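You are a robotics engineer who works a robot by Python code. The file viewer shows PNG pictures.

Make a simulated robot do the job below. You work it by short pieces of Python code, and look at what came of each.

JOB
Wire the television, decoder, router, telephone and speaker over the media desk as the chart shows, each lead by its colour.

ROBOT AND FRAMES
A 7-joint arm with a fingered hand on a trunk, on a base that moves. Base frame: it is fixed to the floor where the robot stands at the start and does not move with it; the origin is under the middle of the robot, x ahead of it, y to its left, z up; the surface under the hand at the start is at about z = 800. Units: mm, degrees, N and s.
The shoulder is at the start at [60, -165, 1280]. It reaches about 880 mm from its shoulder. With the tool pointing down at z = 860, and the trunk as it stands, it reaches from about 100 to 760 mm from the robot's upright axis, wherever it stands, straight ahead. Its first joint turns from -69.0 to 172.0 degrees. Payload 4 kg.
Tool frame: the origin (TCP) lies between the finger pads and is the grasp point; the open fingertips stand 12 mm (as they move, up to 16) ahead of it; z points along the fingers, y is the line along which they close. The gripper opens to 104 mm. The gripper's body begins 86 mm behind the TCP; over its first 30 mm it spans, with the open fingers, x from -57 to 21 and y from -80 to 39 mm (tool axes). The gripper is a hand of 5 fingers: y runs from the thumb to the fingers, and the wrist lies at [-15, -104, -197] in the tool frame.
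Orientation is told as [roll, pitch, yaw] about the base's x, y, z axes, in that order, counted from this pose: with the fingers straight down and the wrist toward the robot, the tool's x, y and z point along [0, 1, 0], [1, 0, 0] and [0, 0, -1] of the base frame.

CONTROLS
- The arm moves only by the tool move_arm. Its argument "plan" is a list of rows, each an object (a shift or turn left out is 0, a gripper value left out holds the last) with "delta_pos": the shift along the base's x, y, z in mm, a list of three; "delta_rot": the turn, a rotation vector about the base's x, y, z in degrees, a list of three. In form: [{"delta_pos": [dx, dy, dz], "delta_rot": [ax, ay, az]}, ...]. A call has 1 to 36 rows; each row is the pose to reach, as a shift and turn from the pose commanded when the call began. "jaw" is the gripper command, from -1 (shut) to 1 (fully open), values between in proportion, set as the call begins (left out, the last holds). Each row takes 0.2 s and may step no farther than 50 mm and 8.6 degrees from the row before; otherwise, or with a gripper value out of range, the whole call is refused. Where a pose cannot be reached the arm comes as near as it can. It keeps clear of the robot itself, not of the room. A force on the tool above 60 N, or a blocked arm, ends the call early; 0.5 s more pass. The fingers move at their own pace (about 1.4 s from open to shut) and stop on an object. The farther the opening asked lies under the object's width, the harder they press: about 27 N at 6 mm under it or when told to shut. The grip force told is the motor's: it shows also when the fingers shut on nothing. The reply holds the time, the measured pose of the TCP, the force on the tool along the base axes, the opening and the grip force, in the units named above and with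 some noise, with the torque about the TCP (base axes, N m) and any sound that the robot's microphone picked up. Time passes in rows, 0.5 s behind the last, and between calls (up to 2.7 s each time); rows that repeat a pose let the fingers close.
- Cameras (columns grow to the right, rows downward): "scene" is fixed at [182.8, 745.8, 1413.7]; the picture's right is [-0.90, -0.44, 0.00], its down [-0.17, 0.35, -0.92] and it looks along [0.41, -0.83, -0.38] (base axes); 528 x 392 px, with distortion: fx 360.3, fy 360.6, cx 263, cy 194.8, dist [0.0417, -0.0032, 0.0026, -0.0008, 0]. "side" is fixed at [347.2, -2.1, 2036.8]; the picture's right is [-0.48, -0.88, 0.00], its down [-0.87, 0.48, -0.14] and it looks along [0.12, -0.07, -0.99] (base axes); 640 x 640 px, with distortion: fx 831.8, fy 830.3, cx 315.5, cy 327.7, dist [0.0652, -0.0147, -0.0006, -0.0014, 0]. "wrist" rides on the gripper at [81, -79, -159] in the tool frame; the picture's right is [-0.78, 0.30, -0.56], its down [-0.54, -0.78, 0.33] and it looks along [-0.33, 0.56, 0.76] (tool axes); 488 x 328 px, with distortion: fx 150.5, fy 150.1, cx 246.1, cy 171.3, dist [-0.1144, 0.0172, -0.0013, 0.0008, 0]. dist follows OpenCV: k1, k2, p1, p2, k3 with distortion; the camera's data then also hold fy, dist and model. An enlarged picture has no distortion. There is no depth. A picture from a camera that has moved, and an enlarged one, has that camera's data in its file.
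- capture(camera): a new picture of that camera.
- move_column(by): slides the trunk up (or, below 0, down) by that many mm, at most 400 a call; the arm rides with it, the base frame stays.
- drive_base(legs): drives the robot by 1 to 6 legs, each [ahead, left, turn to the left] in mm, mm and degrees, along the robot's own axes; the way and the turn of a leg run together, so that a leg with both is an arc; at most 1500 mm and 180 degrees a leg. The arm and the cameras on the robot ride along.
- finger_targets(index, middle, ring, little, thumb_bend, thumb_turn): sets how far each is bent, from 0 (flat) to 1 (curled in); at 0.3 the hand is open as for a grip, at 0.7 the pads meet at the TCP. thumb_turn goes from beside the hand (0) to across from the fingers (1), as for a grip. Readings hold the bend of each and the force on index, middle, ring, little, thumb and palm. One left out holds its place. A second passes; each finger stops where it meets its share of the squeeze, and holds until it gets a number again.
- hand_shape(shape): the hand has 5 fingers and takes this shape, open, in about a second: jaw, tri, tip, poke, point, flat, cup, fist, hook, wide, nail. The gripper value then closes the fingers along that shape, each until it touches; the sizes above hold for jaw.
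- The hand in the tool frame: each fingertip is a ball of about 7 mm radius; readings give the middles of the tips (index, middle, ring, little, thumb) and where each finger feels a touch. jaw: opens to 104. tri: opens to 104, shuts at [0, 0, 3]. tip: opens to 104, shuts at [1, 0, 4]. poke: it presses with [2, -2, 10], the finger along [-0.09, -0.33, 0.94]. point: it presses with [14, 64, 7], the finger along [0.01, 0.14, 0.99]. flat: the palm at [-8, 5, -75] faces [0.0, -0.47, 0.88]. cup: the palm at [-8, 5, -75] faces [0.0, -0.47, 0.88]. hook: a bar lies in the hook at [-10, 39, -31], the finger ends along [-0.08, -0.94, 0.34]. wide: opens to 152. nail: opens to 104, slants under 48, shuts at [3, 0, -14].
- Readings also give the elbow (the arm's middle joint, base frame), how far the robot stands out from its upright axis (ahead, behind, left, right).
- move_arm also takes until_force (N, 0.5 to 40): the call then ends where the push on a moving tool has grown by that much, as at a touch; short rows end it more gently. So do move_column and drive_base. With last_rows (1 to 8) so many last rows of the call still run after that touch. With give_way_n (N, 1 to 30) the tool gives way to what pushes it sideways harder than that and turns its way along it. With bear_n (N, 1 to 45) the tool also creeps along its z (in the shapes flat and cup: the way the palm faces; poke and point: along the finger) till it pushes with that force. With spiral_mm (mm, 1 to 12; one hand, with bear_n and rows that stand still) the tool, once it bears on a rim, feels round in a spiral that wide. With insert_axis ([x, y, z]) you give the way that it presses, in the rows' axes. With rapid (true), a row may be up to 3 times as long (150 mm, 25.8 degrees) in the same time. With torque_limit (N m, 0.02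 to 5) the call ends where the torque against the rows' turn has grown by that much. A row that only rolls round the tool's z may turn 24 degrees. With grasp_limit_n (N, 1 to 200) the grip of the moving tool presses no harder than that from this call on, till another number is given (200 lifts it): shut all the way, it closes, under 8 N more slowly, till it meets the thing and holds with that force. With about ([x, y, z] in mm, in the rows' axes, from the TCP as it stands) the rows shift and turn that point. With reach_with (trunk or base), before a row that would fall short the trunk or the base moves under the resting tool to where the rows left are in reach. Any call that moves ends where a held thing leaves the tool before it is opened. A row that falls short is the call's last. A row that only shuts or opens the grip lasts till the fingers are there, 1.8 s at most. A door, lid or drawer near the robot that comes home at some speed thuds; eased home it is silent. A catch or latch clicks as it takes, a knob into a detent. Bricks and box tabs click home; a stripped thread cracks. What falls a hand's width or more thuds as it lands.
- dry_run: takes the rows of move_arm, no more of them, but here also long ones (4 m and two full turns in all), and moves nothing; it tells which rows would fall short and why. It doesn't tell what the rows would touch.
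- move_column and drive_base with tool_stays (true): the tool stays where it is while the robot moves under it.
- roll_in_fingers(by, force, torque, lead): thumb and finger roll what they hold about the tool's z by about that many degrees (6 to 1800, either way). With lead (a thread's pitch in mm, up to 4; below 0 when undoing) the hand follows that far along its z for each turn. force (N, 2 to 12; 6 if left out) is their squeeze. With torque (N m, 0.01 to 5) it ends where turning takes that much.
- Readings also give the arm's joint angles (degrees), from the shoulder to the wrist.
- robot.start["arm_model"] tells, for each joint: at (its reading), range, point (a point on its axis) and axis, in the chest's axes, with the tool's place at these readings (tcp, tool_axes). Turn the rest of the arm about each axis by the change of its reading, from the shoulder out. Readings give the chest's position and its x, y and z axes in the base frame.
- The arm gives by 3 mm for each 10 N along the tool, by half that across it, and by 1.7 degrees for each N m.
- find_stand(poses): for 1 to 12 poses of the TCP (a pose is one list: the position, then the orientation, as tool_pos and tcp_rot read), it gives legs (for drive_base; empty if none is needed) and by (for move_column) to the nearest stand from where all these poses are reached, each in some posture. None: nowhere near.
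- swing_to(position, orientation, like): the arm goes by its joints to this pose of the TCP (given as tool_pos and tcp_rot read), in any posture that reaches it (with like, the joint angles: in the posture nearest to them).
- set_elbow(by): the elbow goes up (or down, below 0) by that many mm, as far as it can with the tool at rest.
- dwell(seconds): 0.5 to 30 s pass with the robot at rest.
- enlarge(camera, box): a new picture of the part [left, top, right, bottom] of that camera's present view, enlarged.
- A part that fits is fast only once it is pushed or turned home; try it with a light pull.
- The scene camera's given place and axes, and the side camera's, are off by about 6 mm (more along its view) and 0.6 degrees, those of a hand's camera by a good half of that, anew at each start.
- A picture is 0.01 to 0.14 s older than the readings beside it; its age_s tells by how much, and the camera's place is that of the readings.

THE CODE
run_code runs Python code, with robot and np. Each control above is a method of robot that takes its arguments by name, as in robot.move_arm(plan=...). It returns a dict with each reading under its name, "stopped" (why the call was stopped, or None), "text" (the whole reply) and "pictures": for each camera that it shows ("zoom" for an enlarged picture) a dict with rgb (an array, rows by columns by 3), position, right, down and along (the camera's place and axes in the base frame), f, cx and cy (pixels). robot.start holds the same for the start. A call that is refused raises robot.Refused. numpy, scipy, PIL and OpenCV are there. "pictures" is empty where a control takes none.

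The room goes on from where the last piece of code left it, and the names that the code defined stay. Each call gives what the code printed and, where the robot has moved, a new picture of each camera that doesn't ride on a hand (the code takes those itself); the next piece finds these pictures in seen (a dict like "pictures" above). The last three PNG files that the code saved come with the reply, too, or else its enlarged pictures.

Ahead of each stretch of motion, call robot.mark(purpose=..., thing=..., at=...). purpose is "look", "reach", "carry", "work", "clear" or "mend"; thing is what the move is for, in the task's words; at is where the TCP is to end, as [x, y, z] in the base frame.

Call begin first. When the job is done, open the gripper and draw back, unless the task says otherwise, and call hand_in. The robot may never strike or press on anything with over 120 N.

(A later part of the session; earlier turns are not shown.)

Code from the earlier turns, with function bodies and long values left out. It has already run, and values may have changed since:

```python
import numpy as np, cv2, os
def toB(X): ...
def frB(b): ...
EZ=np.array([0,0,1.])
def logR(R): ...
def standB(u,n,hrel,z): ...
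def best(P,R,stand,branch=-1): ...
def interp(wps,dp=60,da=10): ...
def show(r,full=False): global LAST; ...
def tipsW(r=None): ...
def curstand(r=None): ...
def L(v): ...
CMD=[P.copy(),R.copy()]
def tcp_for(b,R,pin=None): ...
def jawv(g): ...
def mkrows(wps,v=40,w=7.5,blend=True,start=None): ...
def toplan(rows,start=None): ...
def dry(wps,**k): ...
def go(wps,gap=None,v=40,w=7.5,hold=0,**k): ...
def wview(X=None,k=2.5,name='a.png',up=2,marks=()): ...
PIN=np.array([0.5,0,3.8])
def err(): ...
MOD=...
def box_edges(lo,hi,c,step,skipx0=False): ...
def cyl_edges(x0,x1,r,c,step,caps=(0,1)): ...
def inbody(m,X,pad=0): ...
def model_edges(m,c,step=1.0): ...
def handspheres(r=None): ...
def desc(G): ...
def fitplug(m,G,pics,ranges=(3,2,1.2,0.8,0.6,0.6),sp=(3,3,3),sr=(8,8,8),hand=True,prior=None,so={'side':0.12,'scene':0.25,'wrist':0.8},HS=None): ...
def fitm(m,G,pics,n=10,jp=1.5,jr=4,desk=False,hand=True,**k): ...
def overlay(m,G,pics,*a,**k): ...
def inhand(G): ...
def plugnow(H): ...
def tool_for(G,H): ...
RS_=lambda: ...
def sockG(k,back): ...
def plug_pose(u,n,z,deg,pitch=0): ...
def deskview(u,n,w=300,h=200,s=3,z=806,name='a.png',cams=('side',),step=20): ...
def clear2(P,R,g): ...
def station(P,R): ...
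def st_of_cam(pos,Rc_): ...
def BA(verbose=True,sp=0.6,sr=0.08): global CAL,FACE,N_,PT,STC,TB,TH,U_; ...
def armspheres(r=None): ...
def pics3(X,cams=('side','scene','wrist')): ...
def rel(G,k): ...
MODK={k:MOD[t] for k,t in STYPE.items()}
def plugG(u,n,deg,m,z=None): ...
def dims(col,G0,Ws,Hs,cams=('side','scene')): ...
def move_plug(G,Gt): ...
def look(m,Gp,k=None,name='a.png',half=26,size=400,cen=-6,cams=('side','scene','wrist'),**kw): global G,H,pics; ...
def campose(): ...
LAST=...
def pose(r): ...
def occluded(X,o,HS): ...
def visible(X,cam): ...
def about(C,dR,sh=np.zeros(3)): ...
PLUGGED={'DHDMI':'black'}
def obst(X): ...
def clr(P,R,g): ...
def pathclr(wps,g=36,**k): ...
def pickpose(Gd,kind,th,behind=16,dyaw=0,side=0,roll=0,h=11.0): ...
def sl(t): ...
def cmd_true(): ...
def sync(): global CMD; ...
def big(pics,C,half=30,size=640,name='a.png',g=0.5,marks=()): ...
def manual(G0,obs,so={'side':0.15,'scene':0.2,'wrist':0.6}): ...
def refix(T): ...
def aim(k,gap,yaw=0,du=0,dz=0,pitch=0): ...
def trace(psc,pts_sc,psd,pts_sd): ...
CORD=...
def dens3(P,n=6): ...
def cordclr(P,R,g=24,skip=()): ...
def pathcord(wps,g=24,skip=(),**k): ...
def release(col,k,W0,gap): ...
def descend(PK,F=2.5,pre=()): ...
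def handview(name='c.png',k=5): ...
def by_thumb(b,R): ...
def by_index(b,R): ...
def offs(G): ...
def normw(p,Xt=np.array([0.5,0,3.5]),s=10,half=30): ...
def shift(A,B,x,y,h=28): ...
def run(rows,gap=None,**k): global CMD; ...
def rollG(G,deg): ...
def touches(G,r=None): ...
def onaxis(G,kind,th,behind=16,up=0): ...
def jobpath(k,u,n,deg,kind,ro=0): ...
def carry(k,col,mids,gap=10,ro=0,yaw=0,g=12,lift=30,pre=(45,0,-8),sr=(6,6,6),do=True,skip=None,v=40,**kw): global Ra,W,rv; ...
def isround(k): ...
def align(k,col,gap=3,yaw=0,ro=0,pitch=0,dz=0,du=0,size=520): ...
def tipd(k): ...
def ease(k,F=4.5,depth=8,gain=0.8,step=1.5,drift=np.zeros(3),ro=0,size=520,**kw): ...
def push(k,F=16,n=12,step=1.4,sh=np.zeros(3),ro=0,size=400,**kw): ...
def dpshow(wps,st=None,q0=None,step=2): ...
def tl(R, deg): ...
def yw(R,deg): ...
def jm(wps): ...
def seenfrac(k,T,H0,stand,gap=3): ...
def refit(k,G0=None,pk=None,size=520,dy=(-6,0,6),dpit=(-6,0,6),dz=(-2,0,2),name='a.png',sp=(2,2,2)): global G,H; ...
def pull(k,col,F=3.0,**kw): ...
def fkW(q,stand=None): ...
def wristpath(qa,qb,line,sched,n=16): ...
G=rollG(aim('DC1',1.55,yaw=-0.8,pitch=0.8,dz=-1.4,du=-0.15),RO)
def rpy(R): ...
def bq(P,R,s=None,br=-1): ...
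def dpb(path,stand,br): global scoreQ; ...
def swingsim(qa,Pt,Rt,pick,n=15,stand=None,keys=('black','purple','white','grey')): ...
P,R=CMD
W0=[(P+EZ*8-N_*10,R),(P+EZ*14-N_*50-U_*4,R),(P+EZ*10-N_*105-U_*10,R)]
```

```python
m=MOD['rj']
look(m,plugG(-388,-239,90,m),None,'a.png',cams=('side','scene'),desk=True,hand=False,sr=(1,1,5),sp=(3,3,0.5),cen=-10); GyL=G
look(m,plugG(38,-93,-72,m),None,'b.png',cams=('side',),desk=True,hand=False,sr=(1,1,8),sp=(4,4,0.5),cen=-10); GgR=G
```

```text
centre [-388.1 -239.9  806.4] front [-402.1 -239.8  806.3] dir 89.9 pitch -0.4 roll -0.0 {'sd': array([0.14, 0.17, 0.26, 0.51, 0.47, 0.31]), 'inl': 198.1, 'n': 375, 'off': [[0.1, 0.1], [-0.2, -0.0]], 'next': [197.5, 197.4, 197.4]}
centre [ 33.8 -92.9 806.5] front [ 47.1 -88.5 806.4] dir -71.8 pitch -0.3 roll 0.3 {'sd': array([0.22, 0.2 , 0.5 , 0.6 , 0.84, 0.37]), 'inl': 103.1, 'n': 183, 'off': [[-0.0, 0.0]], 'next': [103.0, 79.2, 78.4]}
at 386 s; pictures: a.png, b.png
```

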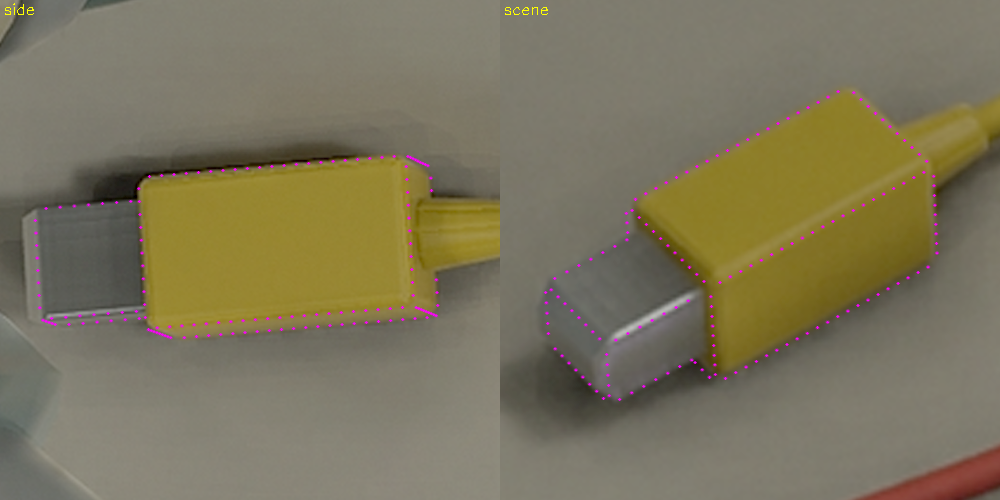

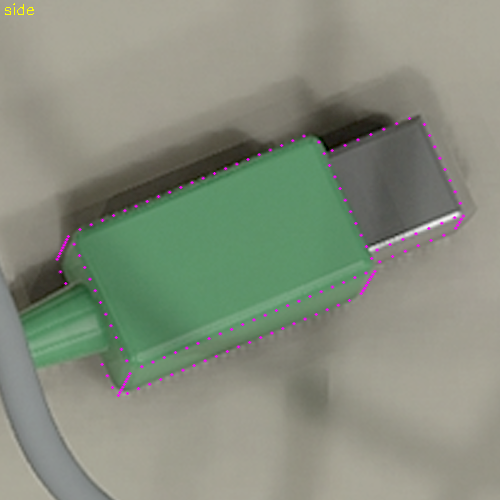

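```python
CORD['green']=np.array([[-309,-40,889],[-305,-90,870],[-285,-130,845],[-240,-145,820],[-150,-143,802],[-90,-135,802],[-40,-113,802],[15,-99,805]])
PK=pickpose(GyL,'A',52,behind=16.5,roll=1.5,h=9.5)
Ra=CMD[1]; rv=logR(PK[1]@Ra.T); print(np.degrees(rv))
W=[(frB([-340,-195,890]),sl(0.35)),(frB([-378,-238,862]),sl(0.85)),(PK[0]+EZ*22,PK[1])]
print(pathclr(W,g=26)); print(pathcord(W,g=26))
dpshow([tuple(CMD)]+W+[PK]); dry(W+[PK])
H=(PK[1].T@(GyL[0]-PK[0]),PK[1].T@GyL[1])
T1=tool_for(aim('LAN1',60),H); T2=tool_for(aim('LAN1',-12),H)
dpshow([tuple(CMD)]+W+[PK,(PK[0]+EZ*40,PK[1]),T1,T2],step=3)
```

```text
[ 4.13 -0.97 94.42]
[77.6, 88.9, 100.3, 111.9, 122.8, 130.4, 134.5, 138.6, 143.3, 148.0, 151.7, 155.1, 155.7, 153.8, 152.3]
{'black': [118, 125, 132, 140, 148, 153, 156, 160, 162, 166, 168, 170, 170, 169, 170], 'purple': [14, 24, 33, 42, 51, 56, 59, 62, 66, 69, 74, 78, 84, 89, 91], 'blue': [125, 123, 122, 122, 121, 118, 115, 114, 113, 108, 101, 95, 87, 81, 80], 'grey': [278, 283, 288, 291, 293, 294, 294, 293, 293, 293, 295, 297, 296, 291, 286], 'white': [81, 90, 98, 107, 116, 123, 126, 130, 134, 135, 132, 127, 119, 113, 112], 'green': [35, 40, 46, 54, 62, 69, 75, 79, 84, 88, 91, 93, 89, 83, 79]}
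margin 7.2
[-318. -130.  904.] [  23.    6.  -32.   73.  -32. -108.  154.] 7 best 19
[-333. -173.  895.] [  15.   17.  -43.   90.  -27. -100.  148.] 15 best 18
[-350. -206.  883.] [ 12.  28. -53. 100. -23. -87. 145.] 27 best 33
[-368. -227.  869.] [ 18.  40. -68. 103. -19. -68. 144.] 28 best 41
[-380. -239.  848.] [ 28.  46. -82.  99. -20. -49. 146.] 26 best 45
[-383. -240.  812.] [ 30.  44. -87.  91. -26. -39. 152.] 20 best 53
[-383. -240.  812.] [ 30.  44. -87.  91. -26. -39. 152.] 20 best 53
15 rows: every row is in reach
margin 7.1
[-318. -130.  904.] [  23.    6.  -32.   73.  -32. -108.  154.] 7 best 19
[-340. -195.  890.] [  9.  19. -43.  97. -30. -93. 142.] 22 best 22
[-368. -227.  869.] [ 15.  39. -63. 103. -20. -67. 141.] 31 best 41
[-383. -240.  834.] [ 28.  46. -81.  95. -22. -40. 144.] 28 best 49
[-383. -221.  858.] [ 22.  44. -71.  99. -18. -51. 140.] 32 best 45
[-383. -165.  874.] [ 14.  24. -49.  92. -23. -76. 140.] 32 best 34
[-384. -110.  890.] [ 30.  11. -50.  69. -18. -97. 159.] 13 best 17
[-384.  -19.  896.] [ 48.   1. -49.  32. -12. -86. 165.] 7 best 16
at 386 s; pictures: scene, side
```

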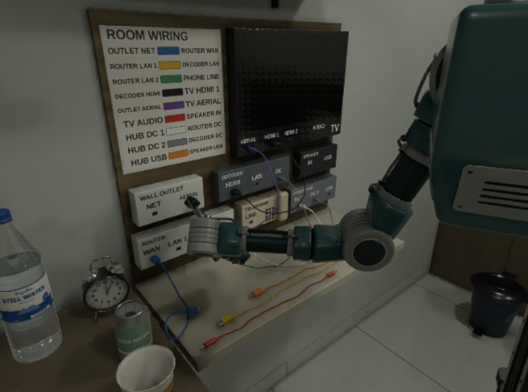

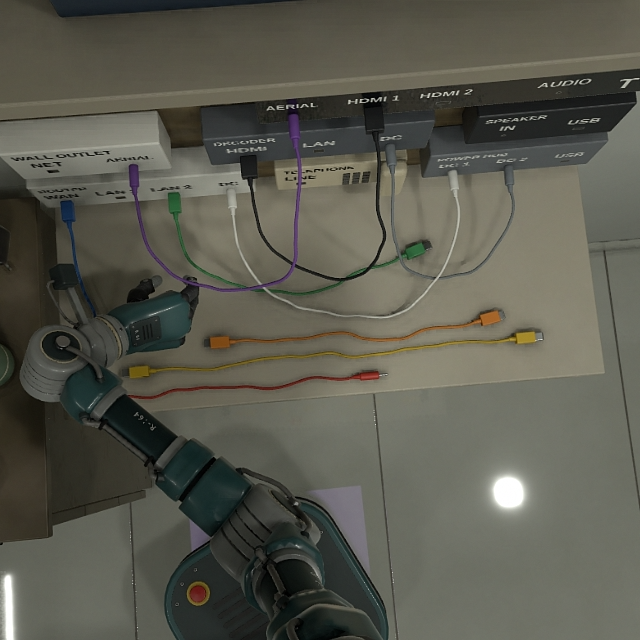

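```python
s0=curstand(); print(s0, LAST['chest position'], [k for k in LAST if k not in('pictures','text')])
print(LAST['text'])
for dz in (0,-50,-100,-150):
    s=(s0[0],s0[1],s0[2],s0[3]+dz); o=[]
    for k,u,n,deg,kind in (('LAN1',-388,-240,90,'A'),('LINE',34,-93,-72,'B'),('DLAN',10,-240,-90,'B'),('NET',-400,-170,0,'B')):
        p=jobpath(k,u,n,deg,kind); o.append([round(best(P,R,s)[0]) for P,R in p[1:]])
    print(dz,o)
```

```text
(83.8, 235.9, 3.6, 1376.3) [85.8, 235.7, 1376.3] ['stopped', 'time', 'tool_pos', 'tcp_rot', 'contact_force', 'ft_torque', 'finger_gap', 'finger_force', 'shape', 'bend', 'finger forces', 'fingertips', 'joint angles', 'elbow', "joints allow a turn about the tool's z of", 'trunk travel left (down, up)', 'robot x, y, heading', 'stands out', 'chest position', 'chest axes']
time: 385.7
tool_pos: [639.4, 65.8, 903.7]
tcp_rot: [36.0, -1.7, -118.4]
contact_force: [0.3, -0.9, 0.2]
ft_torque: [-0.01, -0.02, 0.02]
finger_gap: 27.0
finger_force: 0.0
shape: tip
bend: [0.59, 0.93, 0.95, 0.96, 0.59, 1.0]
finger forces: [0.1, 0.0, 0.1, 0.1, 0.0, 0.1]
fingertips: [[0.5, 19.6, 4.1], [-9.8, -3.6, -46.3], [-25.1, -7.4, -55.1], [-36.6, -7.3, -61.6], [1.1, -21.2, 2.8]]
joint angles: [19.2, -1.7, -19.6, 73.0, -45.8, -101.9, 146.7]
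elbow: [280.6, 101.0, 1065.1]
joints allow a turn about the tool's z of: [50.0, -220.0]
trunk travel left (down, up): [-872.0, 38.0]
robot x, y, heading: [83.8, 235.9, 3.6]
stands out: [571.0, 240.0, 240.0, 240.0]
chest position: [85.8, 235.7, 1376.3]
chest axes: [[0.9981, 0.0617, -0.0021], [-0.0617, 0.9981, 0.0013], [0.0022, -0.0012, 1.0]]
0 [[53, 43, 19, 16], [62, 58, 54, 70], [41, 38, 36, 52], [59, 53, 42, 58]]
-50 [[43, 34, 15, 21], [58, 50, 45, 61], [38, 33, 31, 47], [53, 43, 37, 53]]
-100 [[34, 26, 14, 18], [50, 42, 38, 53], [33, 25, 27, 43], [43, 35, 33, 49]]
-150 [[26, 19, 13, 15], [42, 35, 32, 47], [25, 17, 24, 40], [35, 28, 30, 46]]
at 386 s; pictures: none, as the robot has not moved
```

```python
T3=tool_for(aim('LAN1',-22),H)
path=interp([tuple(CMD)]+W+[PK,(PK[0]+EZ*40,PK[1]),T1,T3],80,15)[1:]
d=robot.dry_run(plan=toplan(path)); print(len(path),d['text'])
for du,dn,dh in ((0,0,0),(-50,0,0),(-90,0,0),(-50,20,0),(-50,0,10),(0,0,12),(0,0,-12)):
    s=standB(-250+du,-707+dn,27.4+dh,1376); o=[]
    for k,u,n,deg,kind in (('LAN1',-388,-240,90,'A'),('LINE',34,-93,-72,'B'),('DLAN',10,-240,-90,'B'),('NET',-400,-170,0,'B')):
        p=jobpath(k,u,n,deg,kind); o.append([round(best(P,R,s)[0]) for P,R in p[1:]])
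    print(du,dn,dh,o)
print([ (j['range']) for j in robot.start['arm_model']['joints']] if 'joints' in robot.start['arm_model'] else robot.start['arm_model'])
```

```text
18 every row is in reach
fingertips at the last pose, as now bent (base frame): [[772.0, 57.0, 893.0], [746.0, 94.0, 928.0], [732.0, 103.0, 924.0], [720.0, 110.0, 923.0], [788.0, 95.0, 895.0]]
0 0 0 [[53, 43, 19, 16], [62, 58, 54, 70], [41, 38, 36, 52], [59, 53, 42, 58]]
-50 0 0 [[51, 41, 16, 22], [63, 59, 57, 68], [44, 40, 40, 56], [60, 49, 38, 53]]
-90 0 0 [[50, 40, 17, 26], [66, 62, 61, 64], [43, 38, 45, 59], [58, 47, 35, 50]]
-50 20 0 [[49, 38, 18, 23], [61, 56, 54, 69], [42, 37, 37, 52], [57, 46, 34, 49]]
-50 0 10 [[48, 38, 19, 23], [58, 54, 56, 66], [36, 32, 40, 52], [56, 45, 33, 48]]
0 0 12 [[49, 39, 18, 23], [54, 49, 52, 67], [38, 34, 35, 50], [58, 48, 36, 50]]
0 0 -12 [[53, 48, 12, -99], [60, 59, 57, 67], [41, 38, 40, 56], [42, 50, 50, 49]]
{'at': [93.08, 43.23, -48.48, 110.72, -108.29, 113.01, -125.27], 'range': [[-66.0, 170.0], [-23.0, 147.0], [-147.0, 147.0], [2.0, 144.0], [-164.0, 164.0], [-115.0, 115.0], [-172.0, 172.0]], 'point': [[56.8, -91.6, 0.3], [56.8, -161.6, 0.5], [131.0, -231.5, 4.8], [313.6, -383.5, 28.8], [349.7, -315.2, 99.0], [390.3, -151.1, 236.0], [423.6, -151.3, 192.2]], 'axis': [[0.0, -1.0, 0.0026], [0.0563, -0.0026, -0.9984], [0.7274, -0.6849, 0.0428], [-0.4955, -0.4811, 0.7232], [0.1866, 0.7542, 0.6296], [-0.65, 0.5753, -0.4965], [0.6051, -0.0035, -0.7961]], 'slides': [False, False, False, False, False, False, False], 'tcp': [495.5, -137.0, 39.1], 'tool_axes': [[0.0, 1.0, -0.0044], [1.0, 0.0, 0.0041], [0.0041, -0.0044, -1.0]]}
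at 386 s; pictures: scene, side
```

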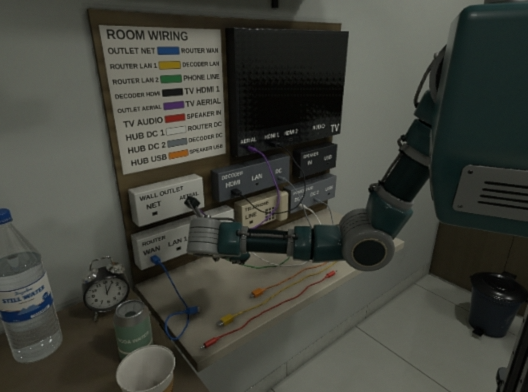

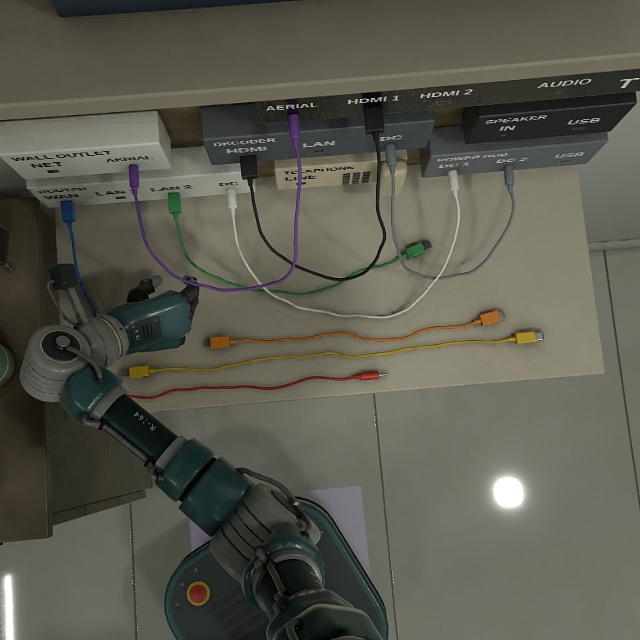

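```python
robot.mark(purpose='reach',thing='yellow plug (left end)',at=L(PK[0]))
r=go(W)
look(m,GyL,None,'a.png',desk=True,sr=(1,1,3),sp=(2,2,0.5),cen=-10,size=450); print(offs(G)); print(toB(tipsW()[[0,4]]).round(1))
```

```text
(off by [-2.1   0.86  1.41] 0.2 deg)
t 389.4 stop: None | B [-385.  -239.   835.6] F(u,n,z) [0.5 0.1 0.3] gap 27.0 grip 0.0 q [5, 37, -47, 95, -13, -34, 111] elb [  20. -459. 1098.]
   > joints allow a turn about the tool's z of: [210.0, -320.0]
centre [-387.8 -239.9  806.5] front [-401.8 -239.9  806.4] dir 90.0 pitch -0.3 roll -0.2 {'sd': array([0.15, 0.16, 0.27, 0.55, 0.52, 0.28]), 'inl': 222.4, 'n': 439, 'off': [[-0.0, 0.1], [-0.2, -0.1], [1.0, 0.2]], 'next': [221.9, 221.8, 221.6]}
tips [[-14.1, -20.6, 25.6], [-14.3, 20.2, 28.2]] | pinch line above axis 26.86
[[-387.8 -219.4  832.2]
 [-387.7 -260.2  834.6]]
at 389 s; pictures: scene, side, a.png
```

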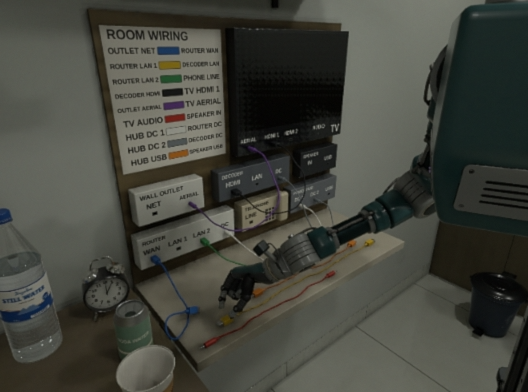

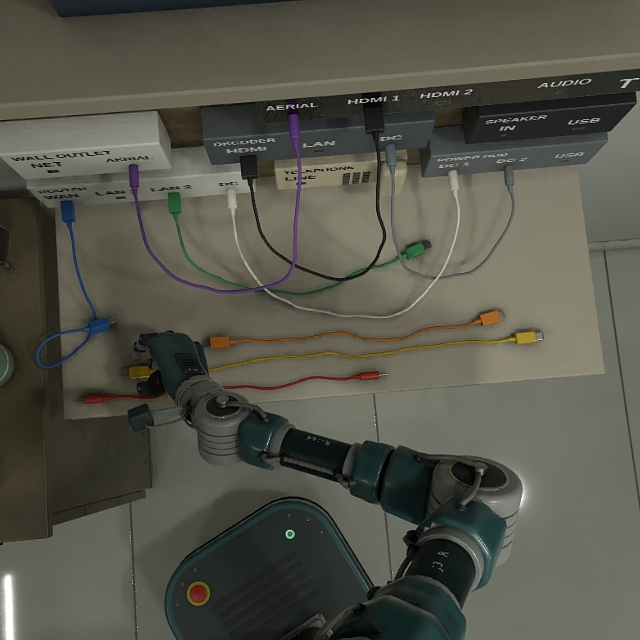

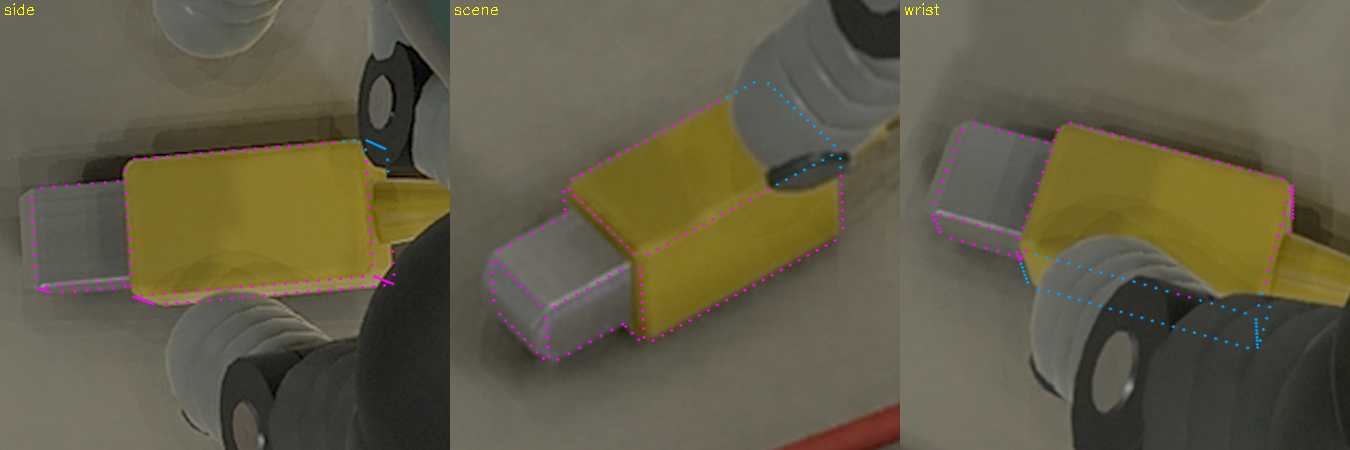

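```python
PK=pickpose(G,'A',52,behind=16.5,roll=1.5,h=9.5); GyL=G
r=descend(PK,F=3)
if r['stopped']:
    P,R=CMD; r=run([(P-EZ*0.6,R)]*4,gap=0,grasp_limit_n=24); print(r['finger forces'])
    look(m,GyL,None,'a.png',sr=(3,3,4),sp=(2,2,1),cen=-10,size=450); print(offs(G),touches(G))
```

```text
(off by [-1.83  1.8   1.01] 0.4 deg)
t 390.5 stop: None | B [-383.4 -238.5  816.7] F(u,n,z) [0.3 0.7 0.2] gap 27.0 grip 0.1 q [4, 35, -46, 91, -16, -31, 112] elb [  15. -466. 1091.]
   > joints allow a turn about the tool's z of: [200.0, -310.0]
   (resynced, off by 6.1 mm 0.4 deg)
t 392.5 stop: stopped in row 8: the force on the tool changed by as much as was asked; the commanded pose now lies on the row's line, as far along as the tool got | B [-380.8 -238.5  811.5] F(u,n,z) [0.9 0.6 2.1] gap 27.4 grip 0.1 q [4, 35, -46, 91, -16, -30, 112] elb [  16. -467. 1092.]
   > touch: [[-4.8, 20.7, 11.1], -, -, -, -]
   > joints allow a turn about the tool's z of: [200.0, -310.0]
   > stopped in row 8: the force on the tool changed by as much as was asked; the commanded pose now lies on the row's line, as far along as the tool got
[1.6, 0.0, 0.0, 0.0, 0.0, 0.0] [[-383.6, -219.0, 808.1], [-383.6, -259.7, 810.5]]
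   (off by [0.58 1.55 0.4 ] 0.4 deg)
t 394.6 stop: None | B [-381.  -238.7  811.3] F(u,n,z) [ 0.4 -0.2  0.8] gap 13.2 grip 11.0 q [4, 35, -46, 90, -16, -30, 112] elb [  14. -470. 1092.]
   > mean force: [0.36, -0.11, 2.14]
   > touch: [[1.3, 7.8, 4.3], -, -, -, [0.6, -9.1, 4.4]]
   > joints allow a turn about the tool's z of: [200.0, -310.0]
[10.4, 0.0, 0.0, 0.0, 12.5, 0.1]
centre [-388.1 -238.3  806.4] front [-402.1 -238.6  806.5] dir 91.0 pitch 0.1 roll -0.3 {'sd': array([0.15, 0.16, 0.29, 0.69, 0.62, 0.34]), 'inl': 183.2, 'n': 431, 'off': [[0.1, -0.0], [-0.2, -0.1], [-0.7, 1.0]], 'next': [181.3, 180.6, 180.4]}
tips [[-18.3, -11.8, 1.1], [-20.1, 14.1, 3.9]] | pinch line above axis 2.38 [[-17.7, -7.3, 2.0], [-17.7, 9.6, 2.1]]
at 395 s; pictures: scene, side, a.png
```

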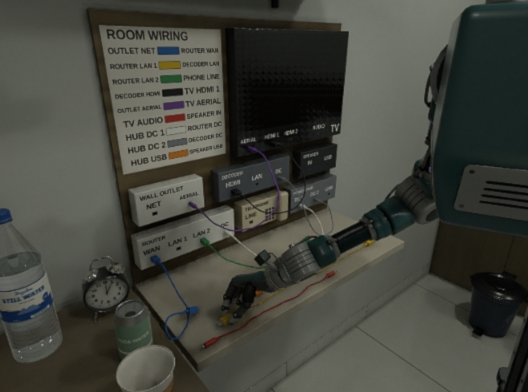

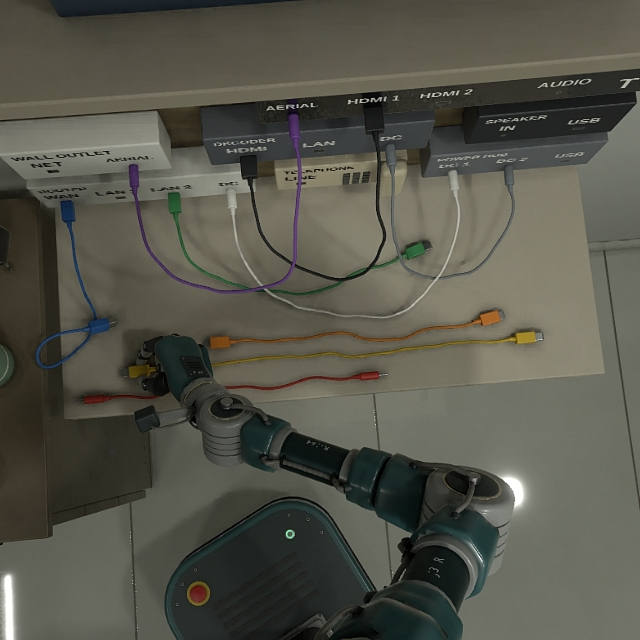

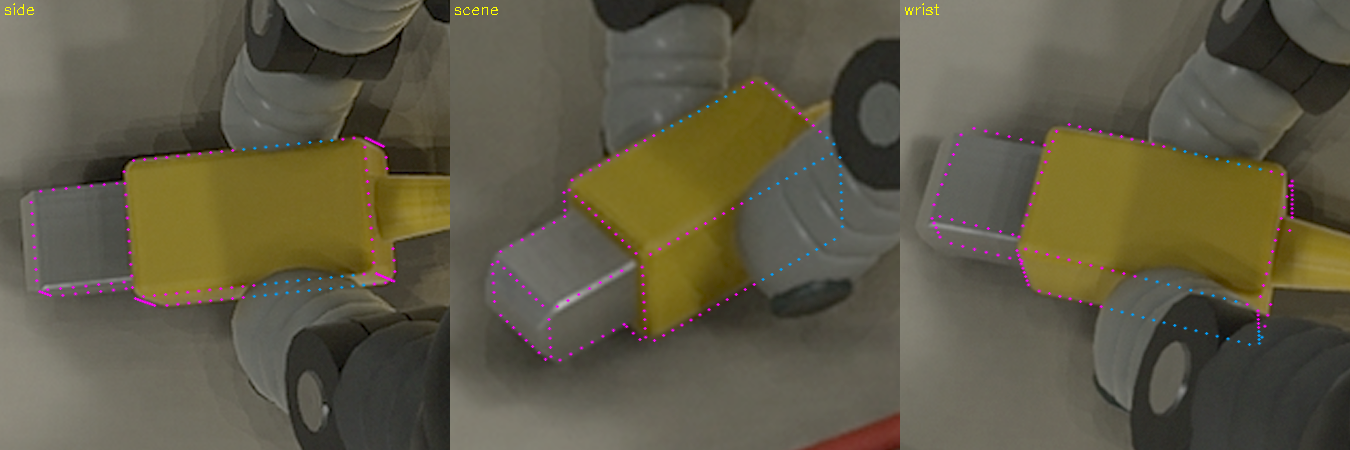

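```python
carry('LAN1','yellow',[((-385,-215,862),0.35),((-385,-140,882),0.85)],yaw=-2,do=False)
```

```text
turn 93 [152.6, 152.6, 151.1, 148.2, 145.8, 142.3, 135.7, 128.4, 119.8, 111.4, 103.3, 93.5, 73.1, 46.4, 31.4, 28.9]
{'black': [171, 168, 172, 175, 177, 177, 176, 175, 174, 173, 173, 173, 170, 164, 161, 160], 'purple': [93, 85, 81, 78, 76, 74, 69, 64, 59, 55, 50, 46, 37, 27, 24, 23], 'blue': [84, 86, 86, 86, 86, 87, 83, 80, 78, 77, 74, 70, 64, 52, 43, 40], 'grey': [285, 295, 299, 304, 307, 311, 315, 319, 324, 328, 332, 336, 336, 335, 335, 335], 'white': [110, 115, 120, 126, 133, 140, 144, 142, 139, 137, 135, 133, 126, 122, 119, 118], 'green': [78, 84, 86, 88, 87, 86, 83, 80, 77, 75, 70, 65, 54, 47, 43, 42]}
margin 13.0 [ 40.  -7. -18.  37. -42. -87. 158.]
16 rows: every row is in reach
at 395 s; pictures: scene, side
```

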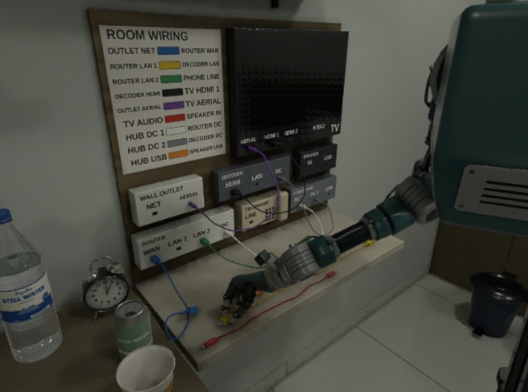

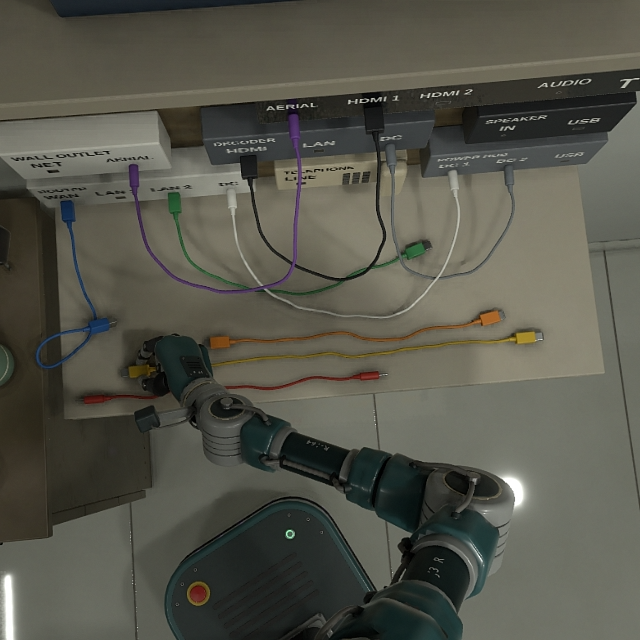

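```python
carry('LAN1','yellow',[((-385,-215,862),0.35),((-385,-140,882),0.85)],yaw=-2,v=32)
```

```text
turn 93 [152.6, 152.5, 151.8, 148.8, 146.4, 143.5, 137.7, 130.5, 122.2, 113.8, 105.7, 97.9, 83.7, 61.7, 41.4, 30.6, 28.9]
{'black': [173, 168, 171, 174, 177, 177, 176, 175, 174, 173, 173, 173, 172, 168, 163, 161, 160], 'purple': [95, 86, 82, 79, 77, 75, 71, 66, 61, 56, 52, 48, 41, 33, 25, 24, 23], 'blue': [83, 86, 86, 86, 86, 87, 85, 81, 78, 78, 74, 71, 67, 60, 49, 42, 40], 'grey': [285, 293, 298, 303, 306, 310, 314, 318, 323, 327, 330, 335, 337, 336, 335, 335, 335], 'white': [109, 114, 119, 125, 132, 138, 143, 143, 140, 137, 135, 134, 130, 124, 121, 119, 118], 'green': [76, 83, 86, 87, 87, 87, 84, 80, 78, 76, 71, 67, 59, 50, 46, 43, 42]}
margin 13.0 [ 40.  -7. -18.  37. -42. -87. 158.]
17 rows: every row is in reach
t 398.8 stop: None | B [-386.2  -42.1  895.3] F(u,n,z) [0.6 0.4 0.1] gap 12.0 grip 11.0 q [43, -2, -35, 37, -26, -91, 163] elb [-261. -376. 1141.]
   > touch: [[2.2, 7.9, 4.4], -, -, -, [1.4, -8.6, 2.9]]
   > joints allow a turn about the tool's z of: [20.0, -210.0]
[9.1, 0.0, 0.1, 0.0, 9.0, 0.0]
tip du -1.79 dn -8.18 dz 1.57 | yaw 2.1 pitch 2.7 roll -0.2 {'sd': array([0.2 , 0.19, 0.51, 0.9 , 0.92, 0.46]), 'inl': 123.1, 'n': 294, 'off': [[-0.0, -0.0], [-0.0, -0.1], [0.5, 0.2]], 'next': [123.1, 121.9, 121.3]}
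tips [[-19.1, -11.1, 2.9], [-19.4, 14.4, 3.6]] | pinch line above axis 3.19 [[-18.4, -6.5, 2.9], [-18.3, 10.0, 4.2]]
at 399 s; pictures: scene, side, a.png
```

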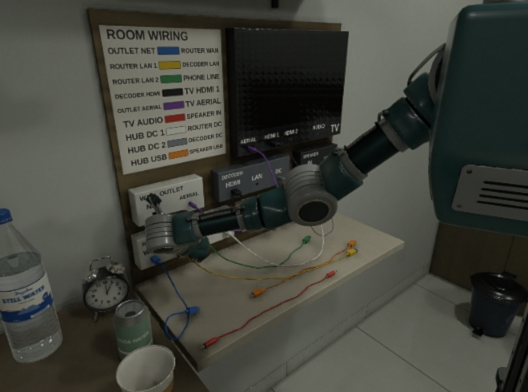

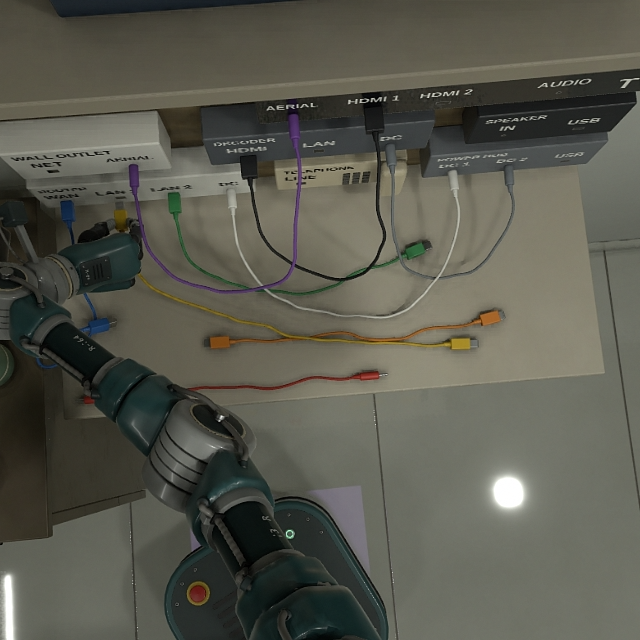

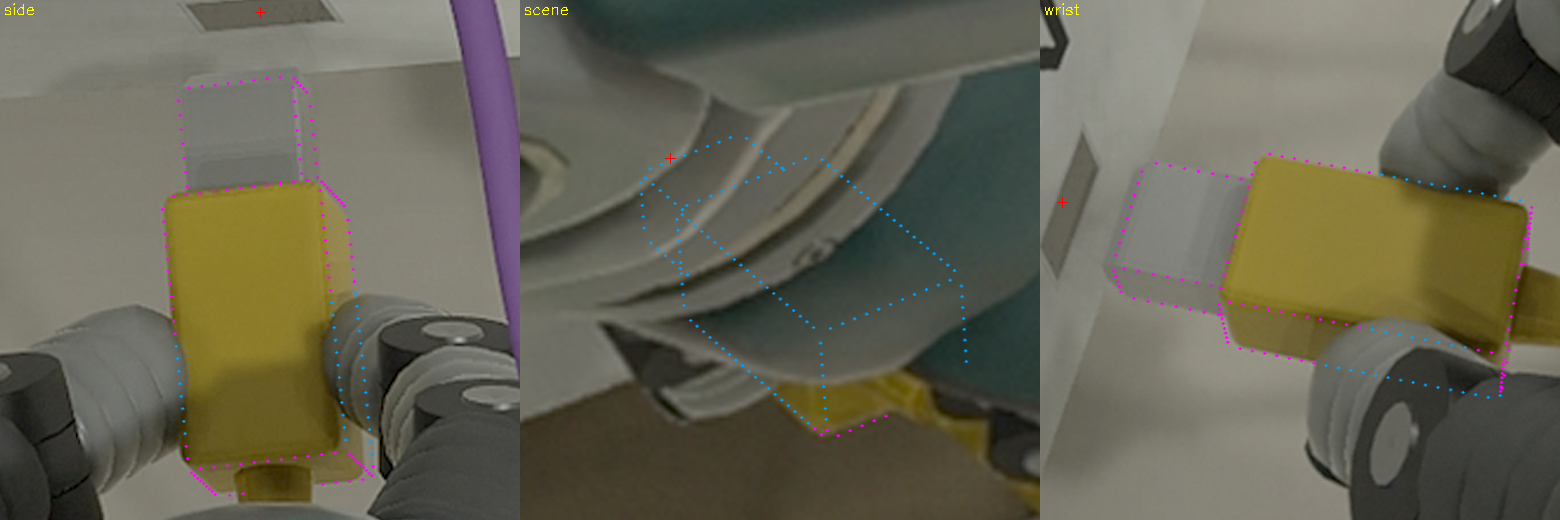

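```python
print(jawv(0),jawv(26))
align('LAN1','yellow',3.2,yaw=-1.5)
```

```text
-1.0 -0.5
   (off by [0.38 1.44 0.28] 0.1 deg)
t 400.4 stop: None | B [-385.4  -36.1  895. ] F(u,n,z) [1.1 0.  0.1] gap 12.7 grip 11.0 q [48, -5, -32, 26, -24, -89, 164] elb [-286. -363. 1168.]
   > touch: [[0.6, 8.0, 3.9], -, -, -, [0.2, -8.1, 2.9]]
   > joints allow a turn about the tool's z of: [10.0, -210.0]
tip du -0.33 dn -2.91 dz -1.10 | yaw -3.1 pitch -2.6 roll 3.2 {'sd': array([0.21, 0.17, 0.4 , 0.82, 0.8 , 0.43]), 'inl': 123.6, 'n': 299, 'off': [[0.0, 0.1], [-0.0, -0.1], [-0.4, 0.8]], 'next': [123.3, 121.9, 110.7]}
tips [[-19.1, -12.1, 2.5], [-18.9, 13.0, 2.8]] | pinch line above axis 2.66 [[-19.4, -8.5, 2.2], [-19.3, 7.6, 2.4]]
at 401 s; pictures: scene, side, a.png
```

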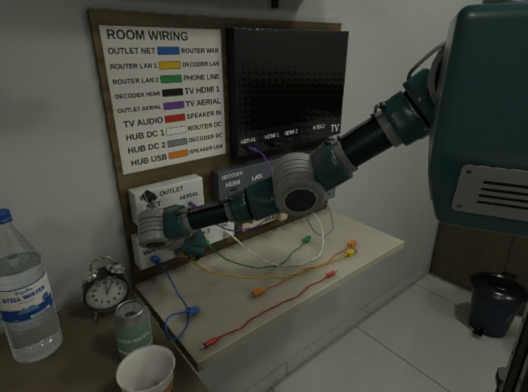

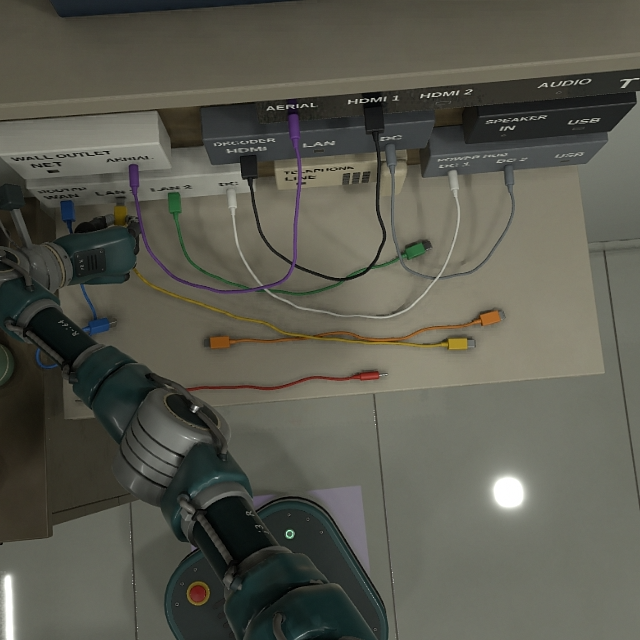

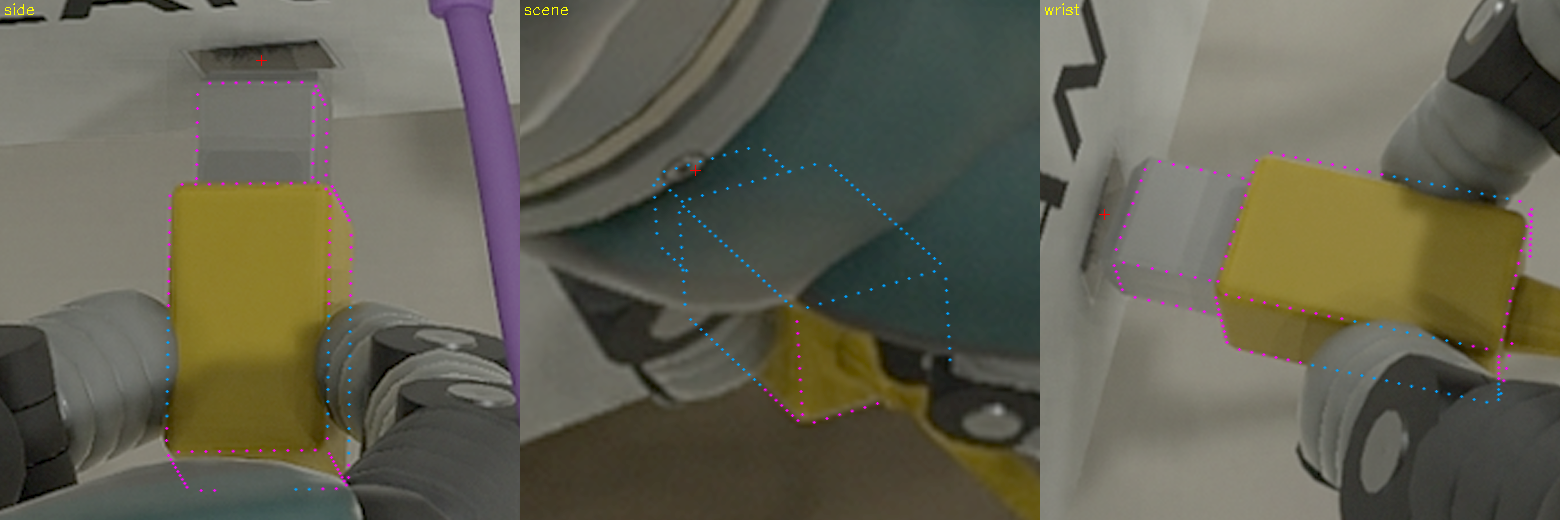

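```python
P,R=CMD
d=robot.dry_run(plan=toplan([(P+N_*i,R) for i in (4,8,12,16,20,24)])); print(d['text'])
for dz in (0,-40,-80):
    s=curstand(); s=(s[0],s[1],s[2],s[3]+dz); print(dz,[bq(P+N_*i,R,s) for i in (0,15,22)])
```

```text
would fall short: row 5, 6 (row 5: joint 4 at its end (1 is at the shoulder); short by 7.0 mm and 0.0 degrees; the last pose is in reach with the trunk moved by -150.0 mm; with reach_with the robot looks for a place from which the rows are in reach)
fingertips at the last pose, as now bent (base frame): [[772.0, 68.0, 893.0], [740.0, 101.0, 939.0], [726.0, 112.0, 935.0], [717.0, 119.0, 932.0], [783.0, 90.0, 894.0]]
0 [(12, [47, -11, -5, 25, -51, -85, 159]), (-99, None), (-99, None)]
-40 [(17, [43, -6, -18, 40, -38, -95, 154]), (16, [47, -6, -18, 33, -38, -92, 156]), (16, [49, -7, -17, 29, -38, -90, 156])]
-80 [(15, [42, -7, -15, 49, -42, -100, 148]), (16, [45, -7, -15, 44, -41, -98, 149]), (18, [47, -5, -18, 41, -37, -97, 150])]
at 401 s; pictures: scene, side
```

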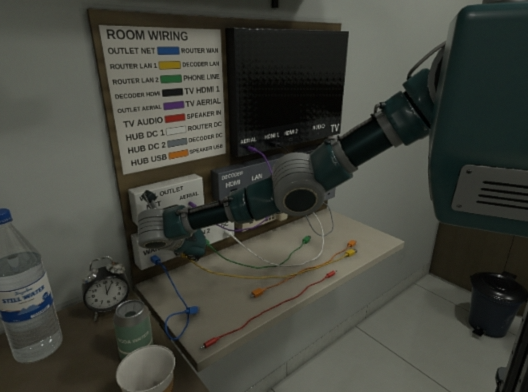

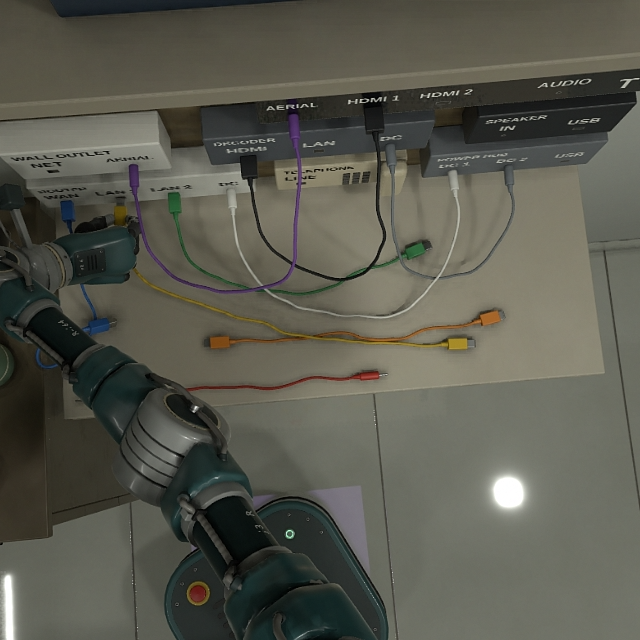

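```python
r=robot.move_column(by=-55,tool_stays=True); show(r); sync()
look(m,plugnow(H),'LAN1','a.png',sr=(3,3,3),sp=(1.5,1.5,1.5),size=520); print(offs(G),touches(G))
```

```text
t 402.3 stop: None | B [-385.4  -36.4  896.4] F(u,n,z) [-0.2 -0.2  0.1] gap 12.7 grip 11.1 q [46, 1, -36, 45, -20, -102, 158] elb [-255. -354. 1096.]
   > touch: [[1.0, 7.8, 4.3], -, -, -, [0.4, -7.2, 3.6]]
tip du 0.90 dn -3.04 dz -0.00 | yaw -3.6 pitch -1.7 roll 2.9 {'sd': array([0.2 , 0.17, 0.39, 0.82, 0.75, 0.41]), 'inl': 139.7, 'n': 301, 'off': [[0.0, 0.1], [0.0, -0.1], [-0.6, 0.1]], 'next': [139.7, 139.5, 138.9]}
tips [[-19.2, -11.2, 3.2], [-19.2, 13.9, 3.6]] | pinch line above axis 3.37 [[-19.0, -7.4, 2.9], [-19.0, 7.6, 2.8]]
at 402 s; pictures: scene, side, a.png
```

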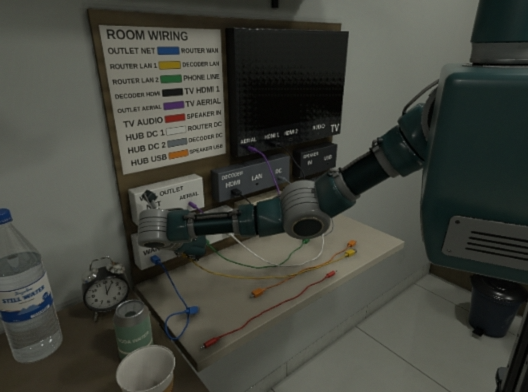

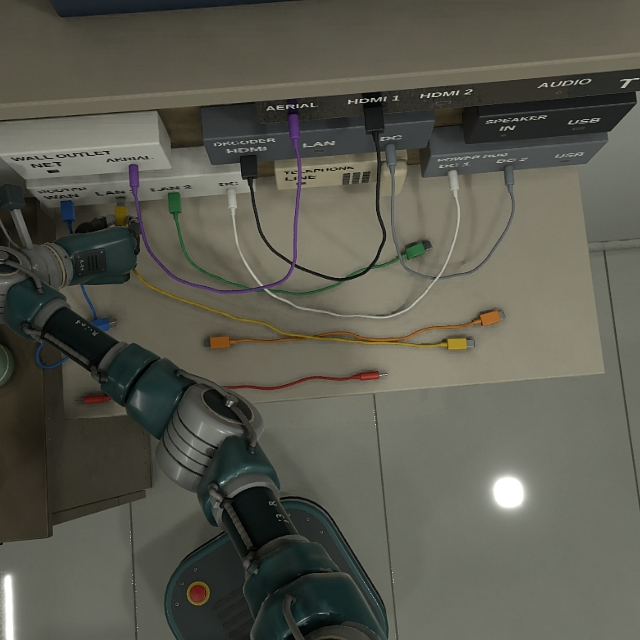

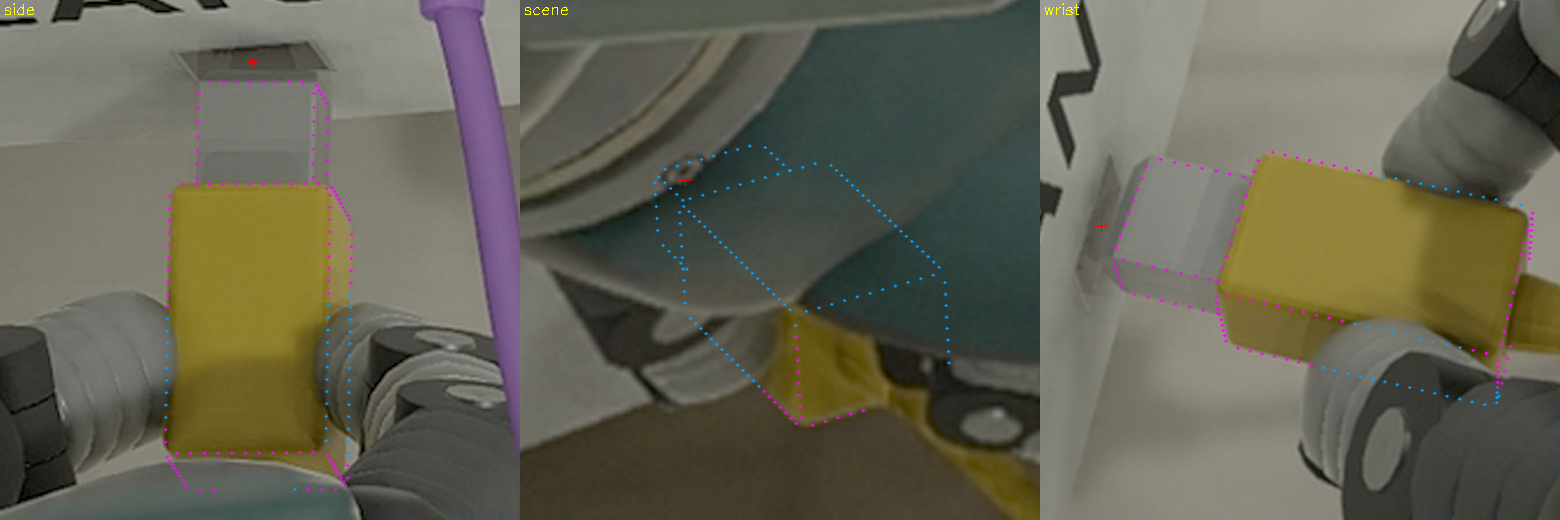

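```python
ease('LAN1',F=4.5,depth=8,drift=U_*0.8,jaw=-1,grasp_limit_n=22)
```

```text
(off by [ 1.84 -0.99 -0.2 ] 0.1 deg)
t 404.4 stop: None | B [-383.5  -25.4  896.2] F(u,n,z) [-0.9 -3.8  1.1] gap 11.7 grip 21.5 q [48, 0, -36, 41, -19, -99, 158] elb [-264. -351. 1109.]
   > touch: [[0.5, 7.7, 2.9], -, -, -, [-0.5, -7.5, 1.7]]
   > joints allow a turn about the tool's z of: [20.0, -200.0]
[19.9, 0.0, 0.0, 0.0, 19.8, 0.1]
tip du 0.25 dn 5.69 dz 0.37 | yaw -0.3 pitch -1.1 roll 0.2 {'sd': array([0.22, 0.17, 0.44, 0.92, 0.96, 0.42]), 'inl': 110.7, 'n': 226, 'off': [[-0.0, 0.0], [0.0, -0.0], [-0.3, -0.2]], 'next': [110.4, 110.3, 110.2]}
tips [[-17.4, -12.1, 2.5], [-17.7, 11.7, 3.3]] | pinch line above axis 2.90 [[-18.3, -8.1, 3.2], [-18.0, 7.1, 4.0]]
at 404 s; pictures: scene, side, a.png
```

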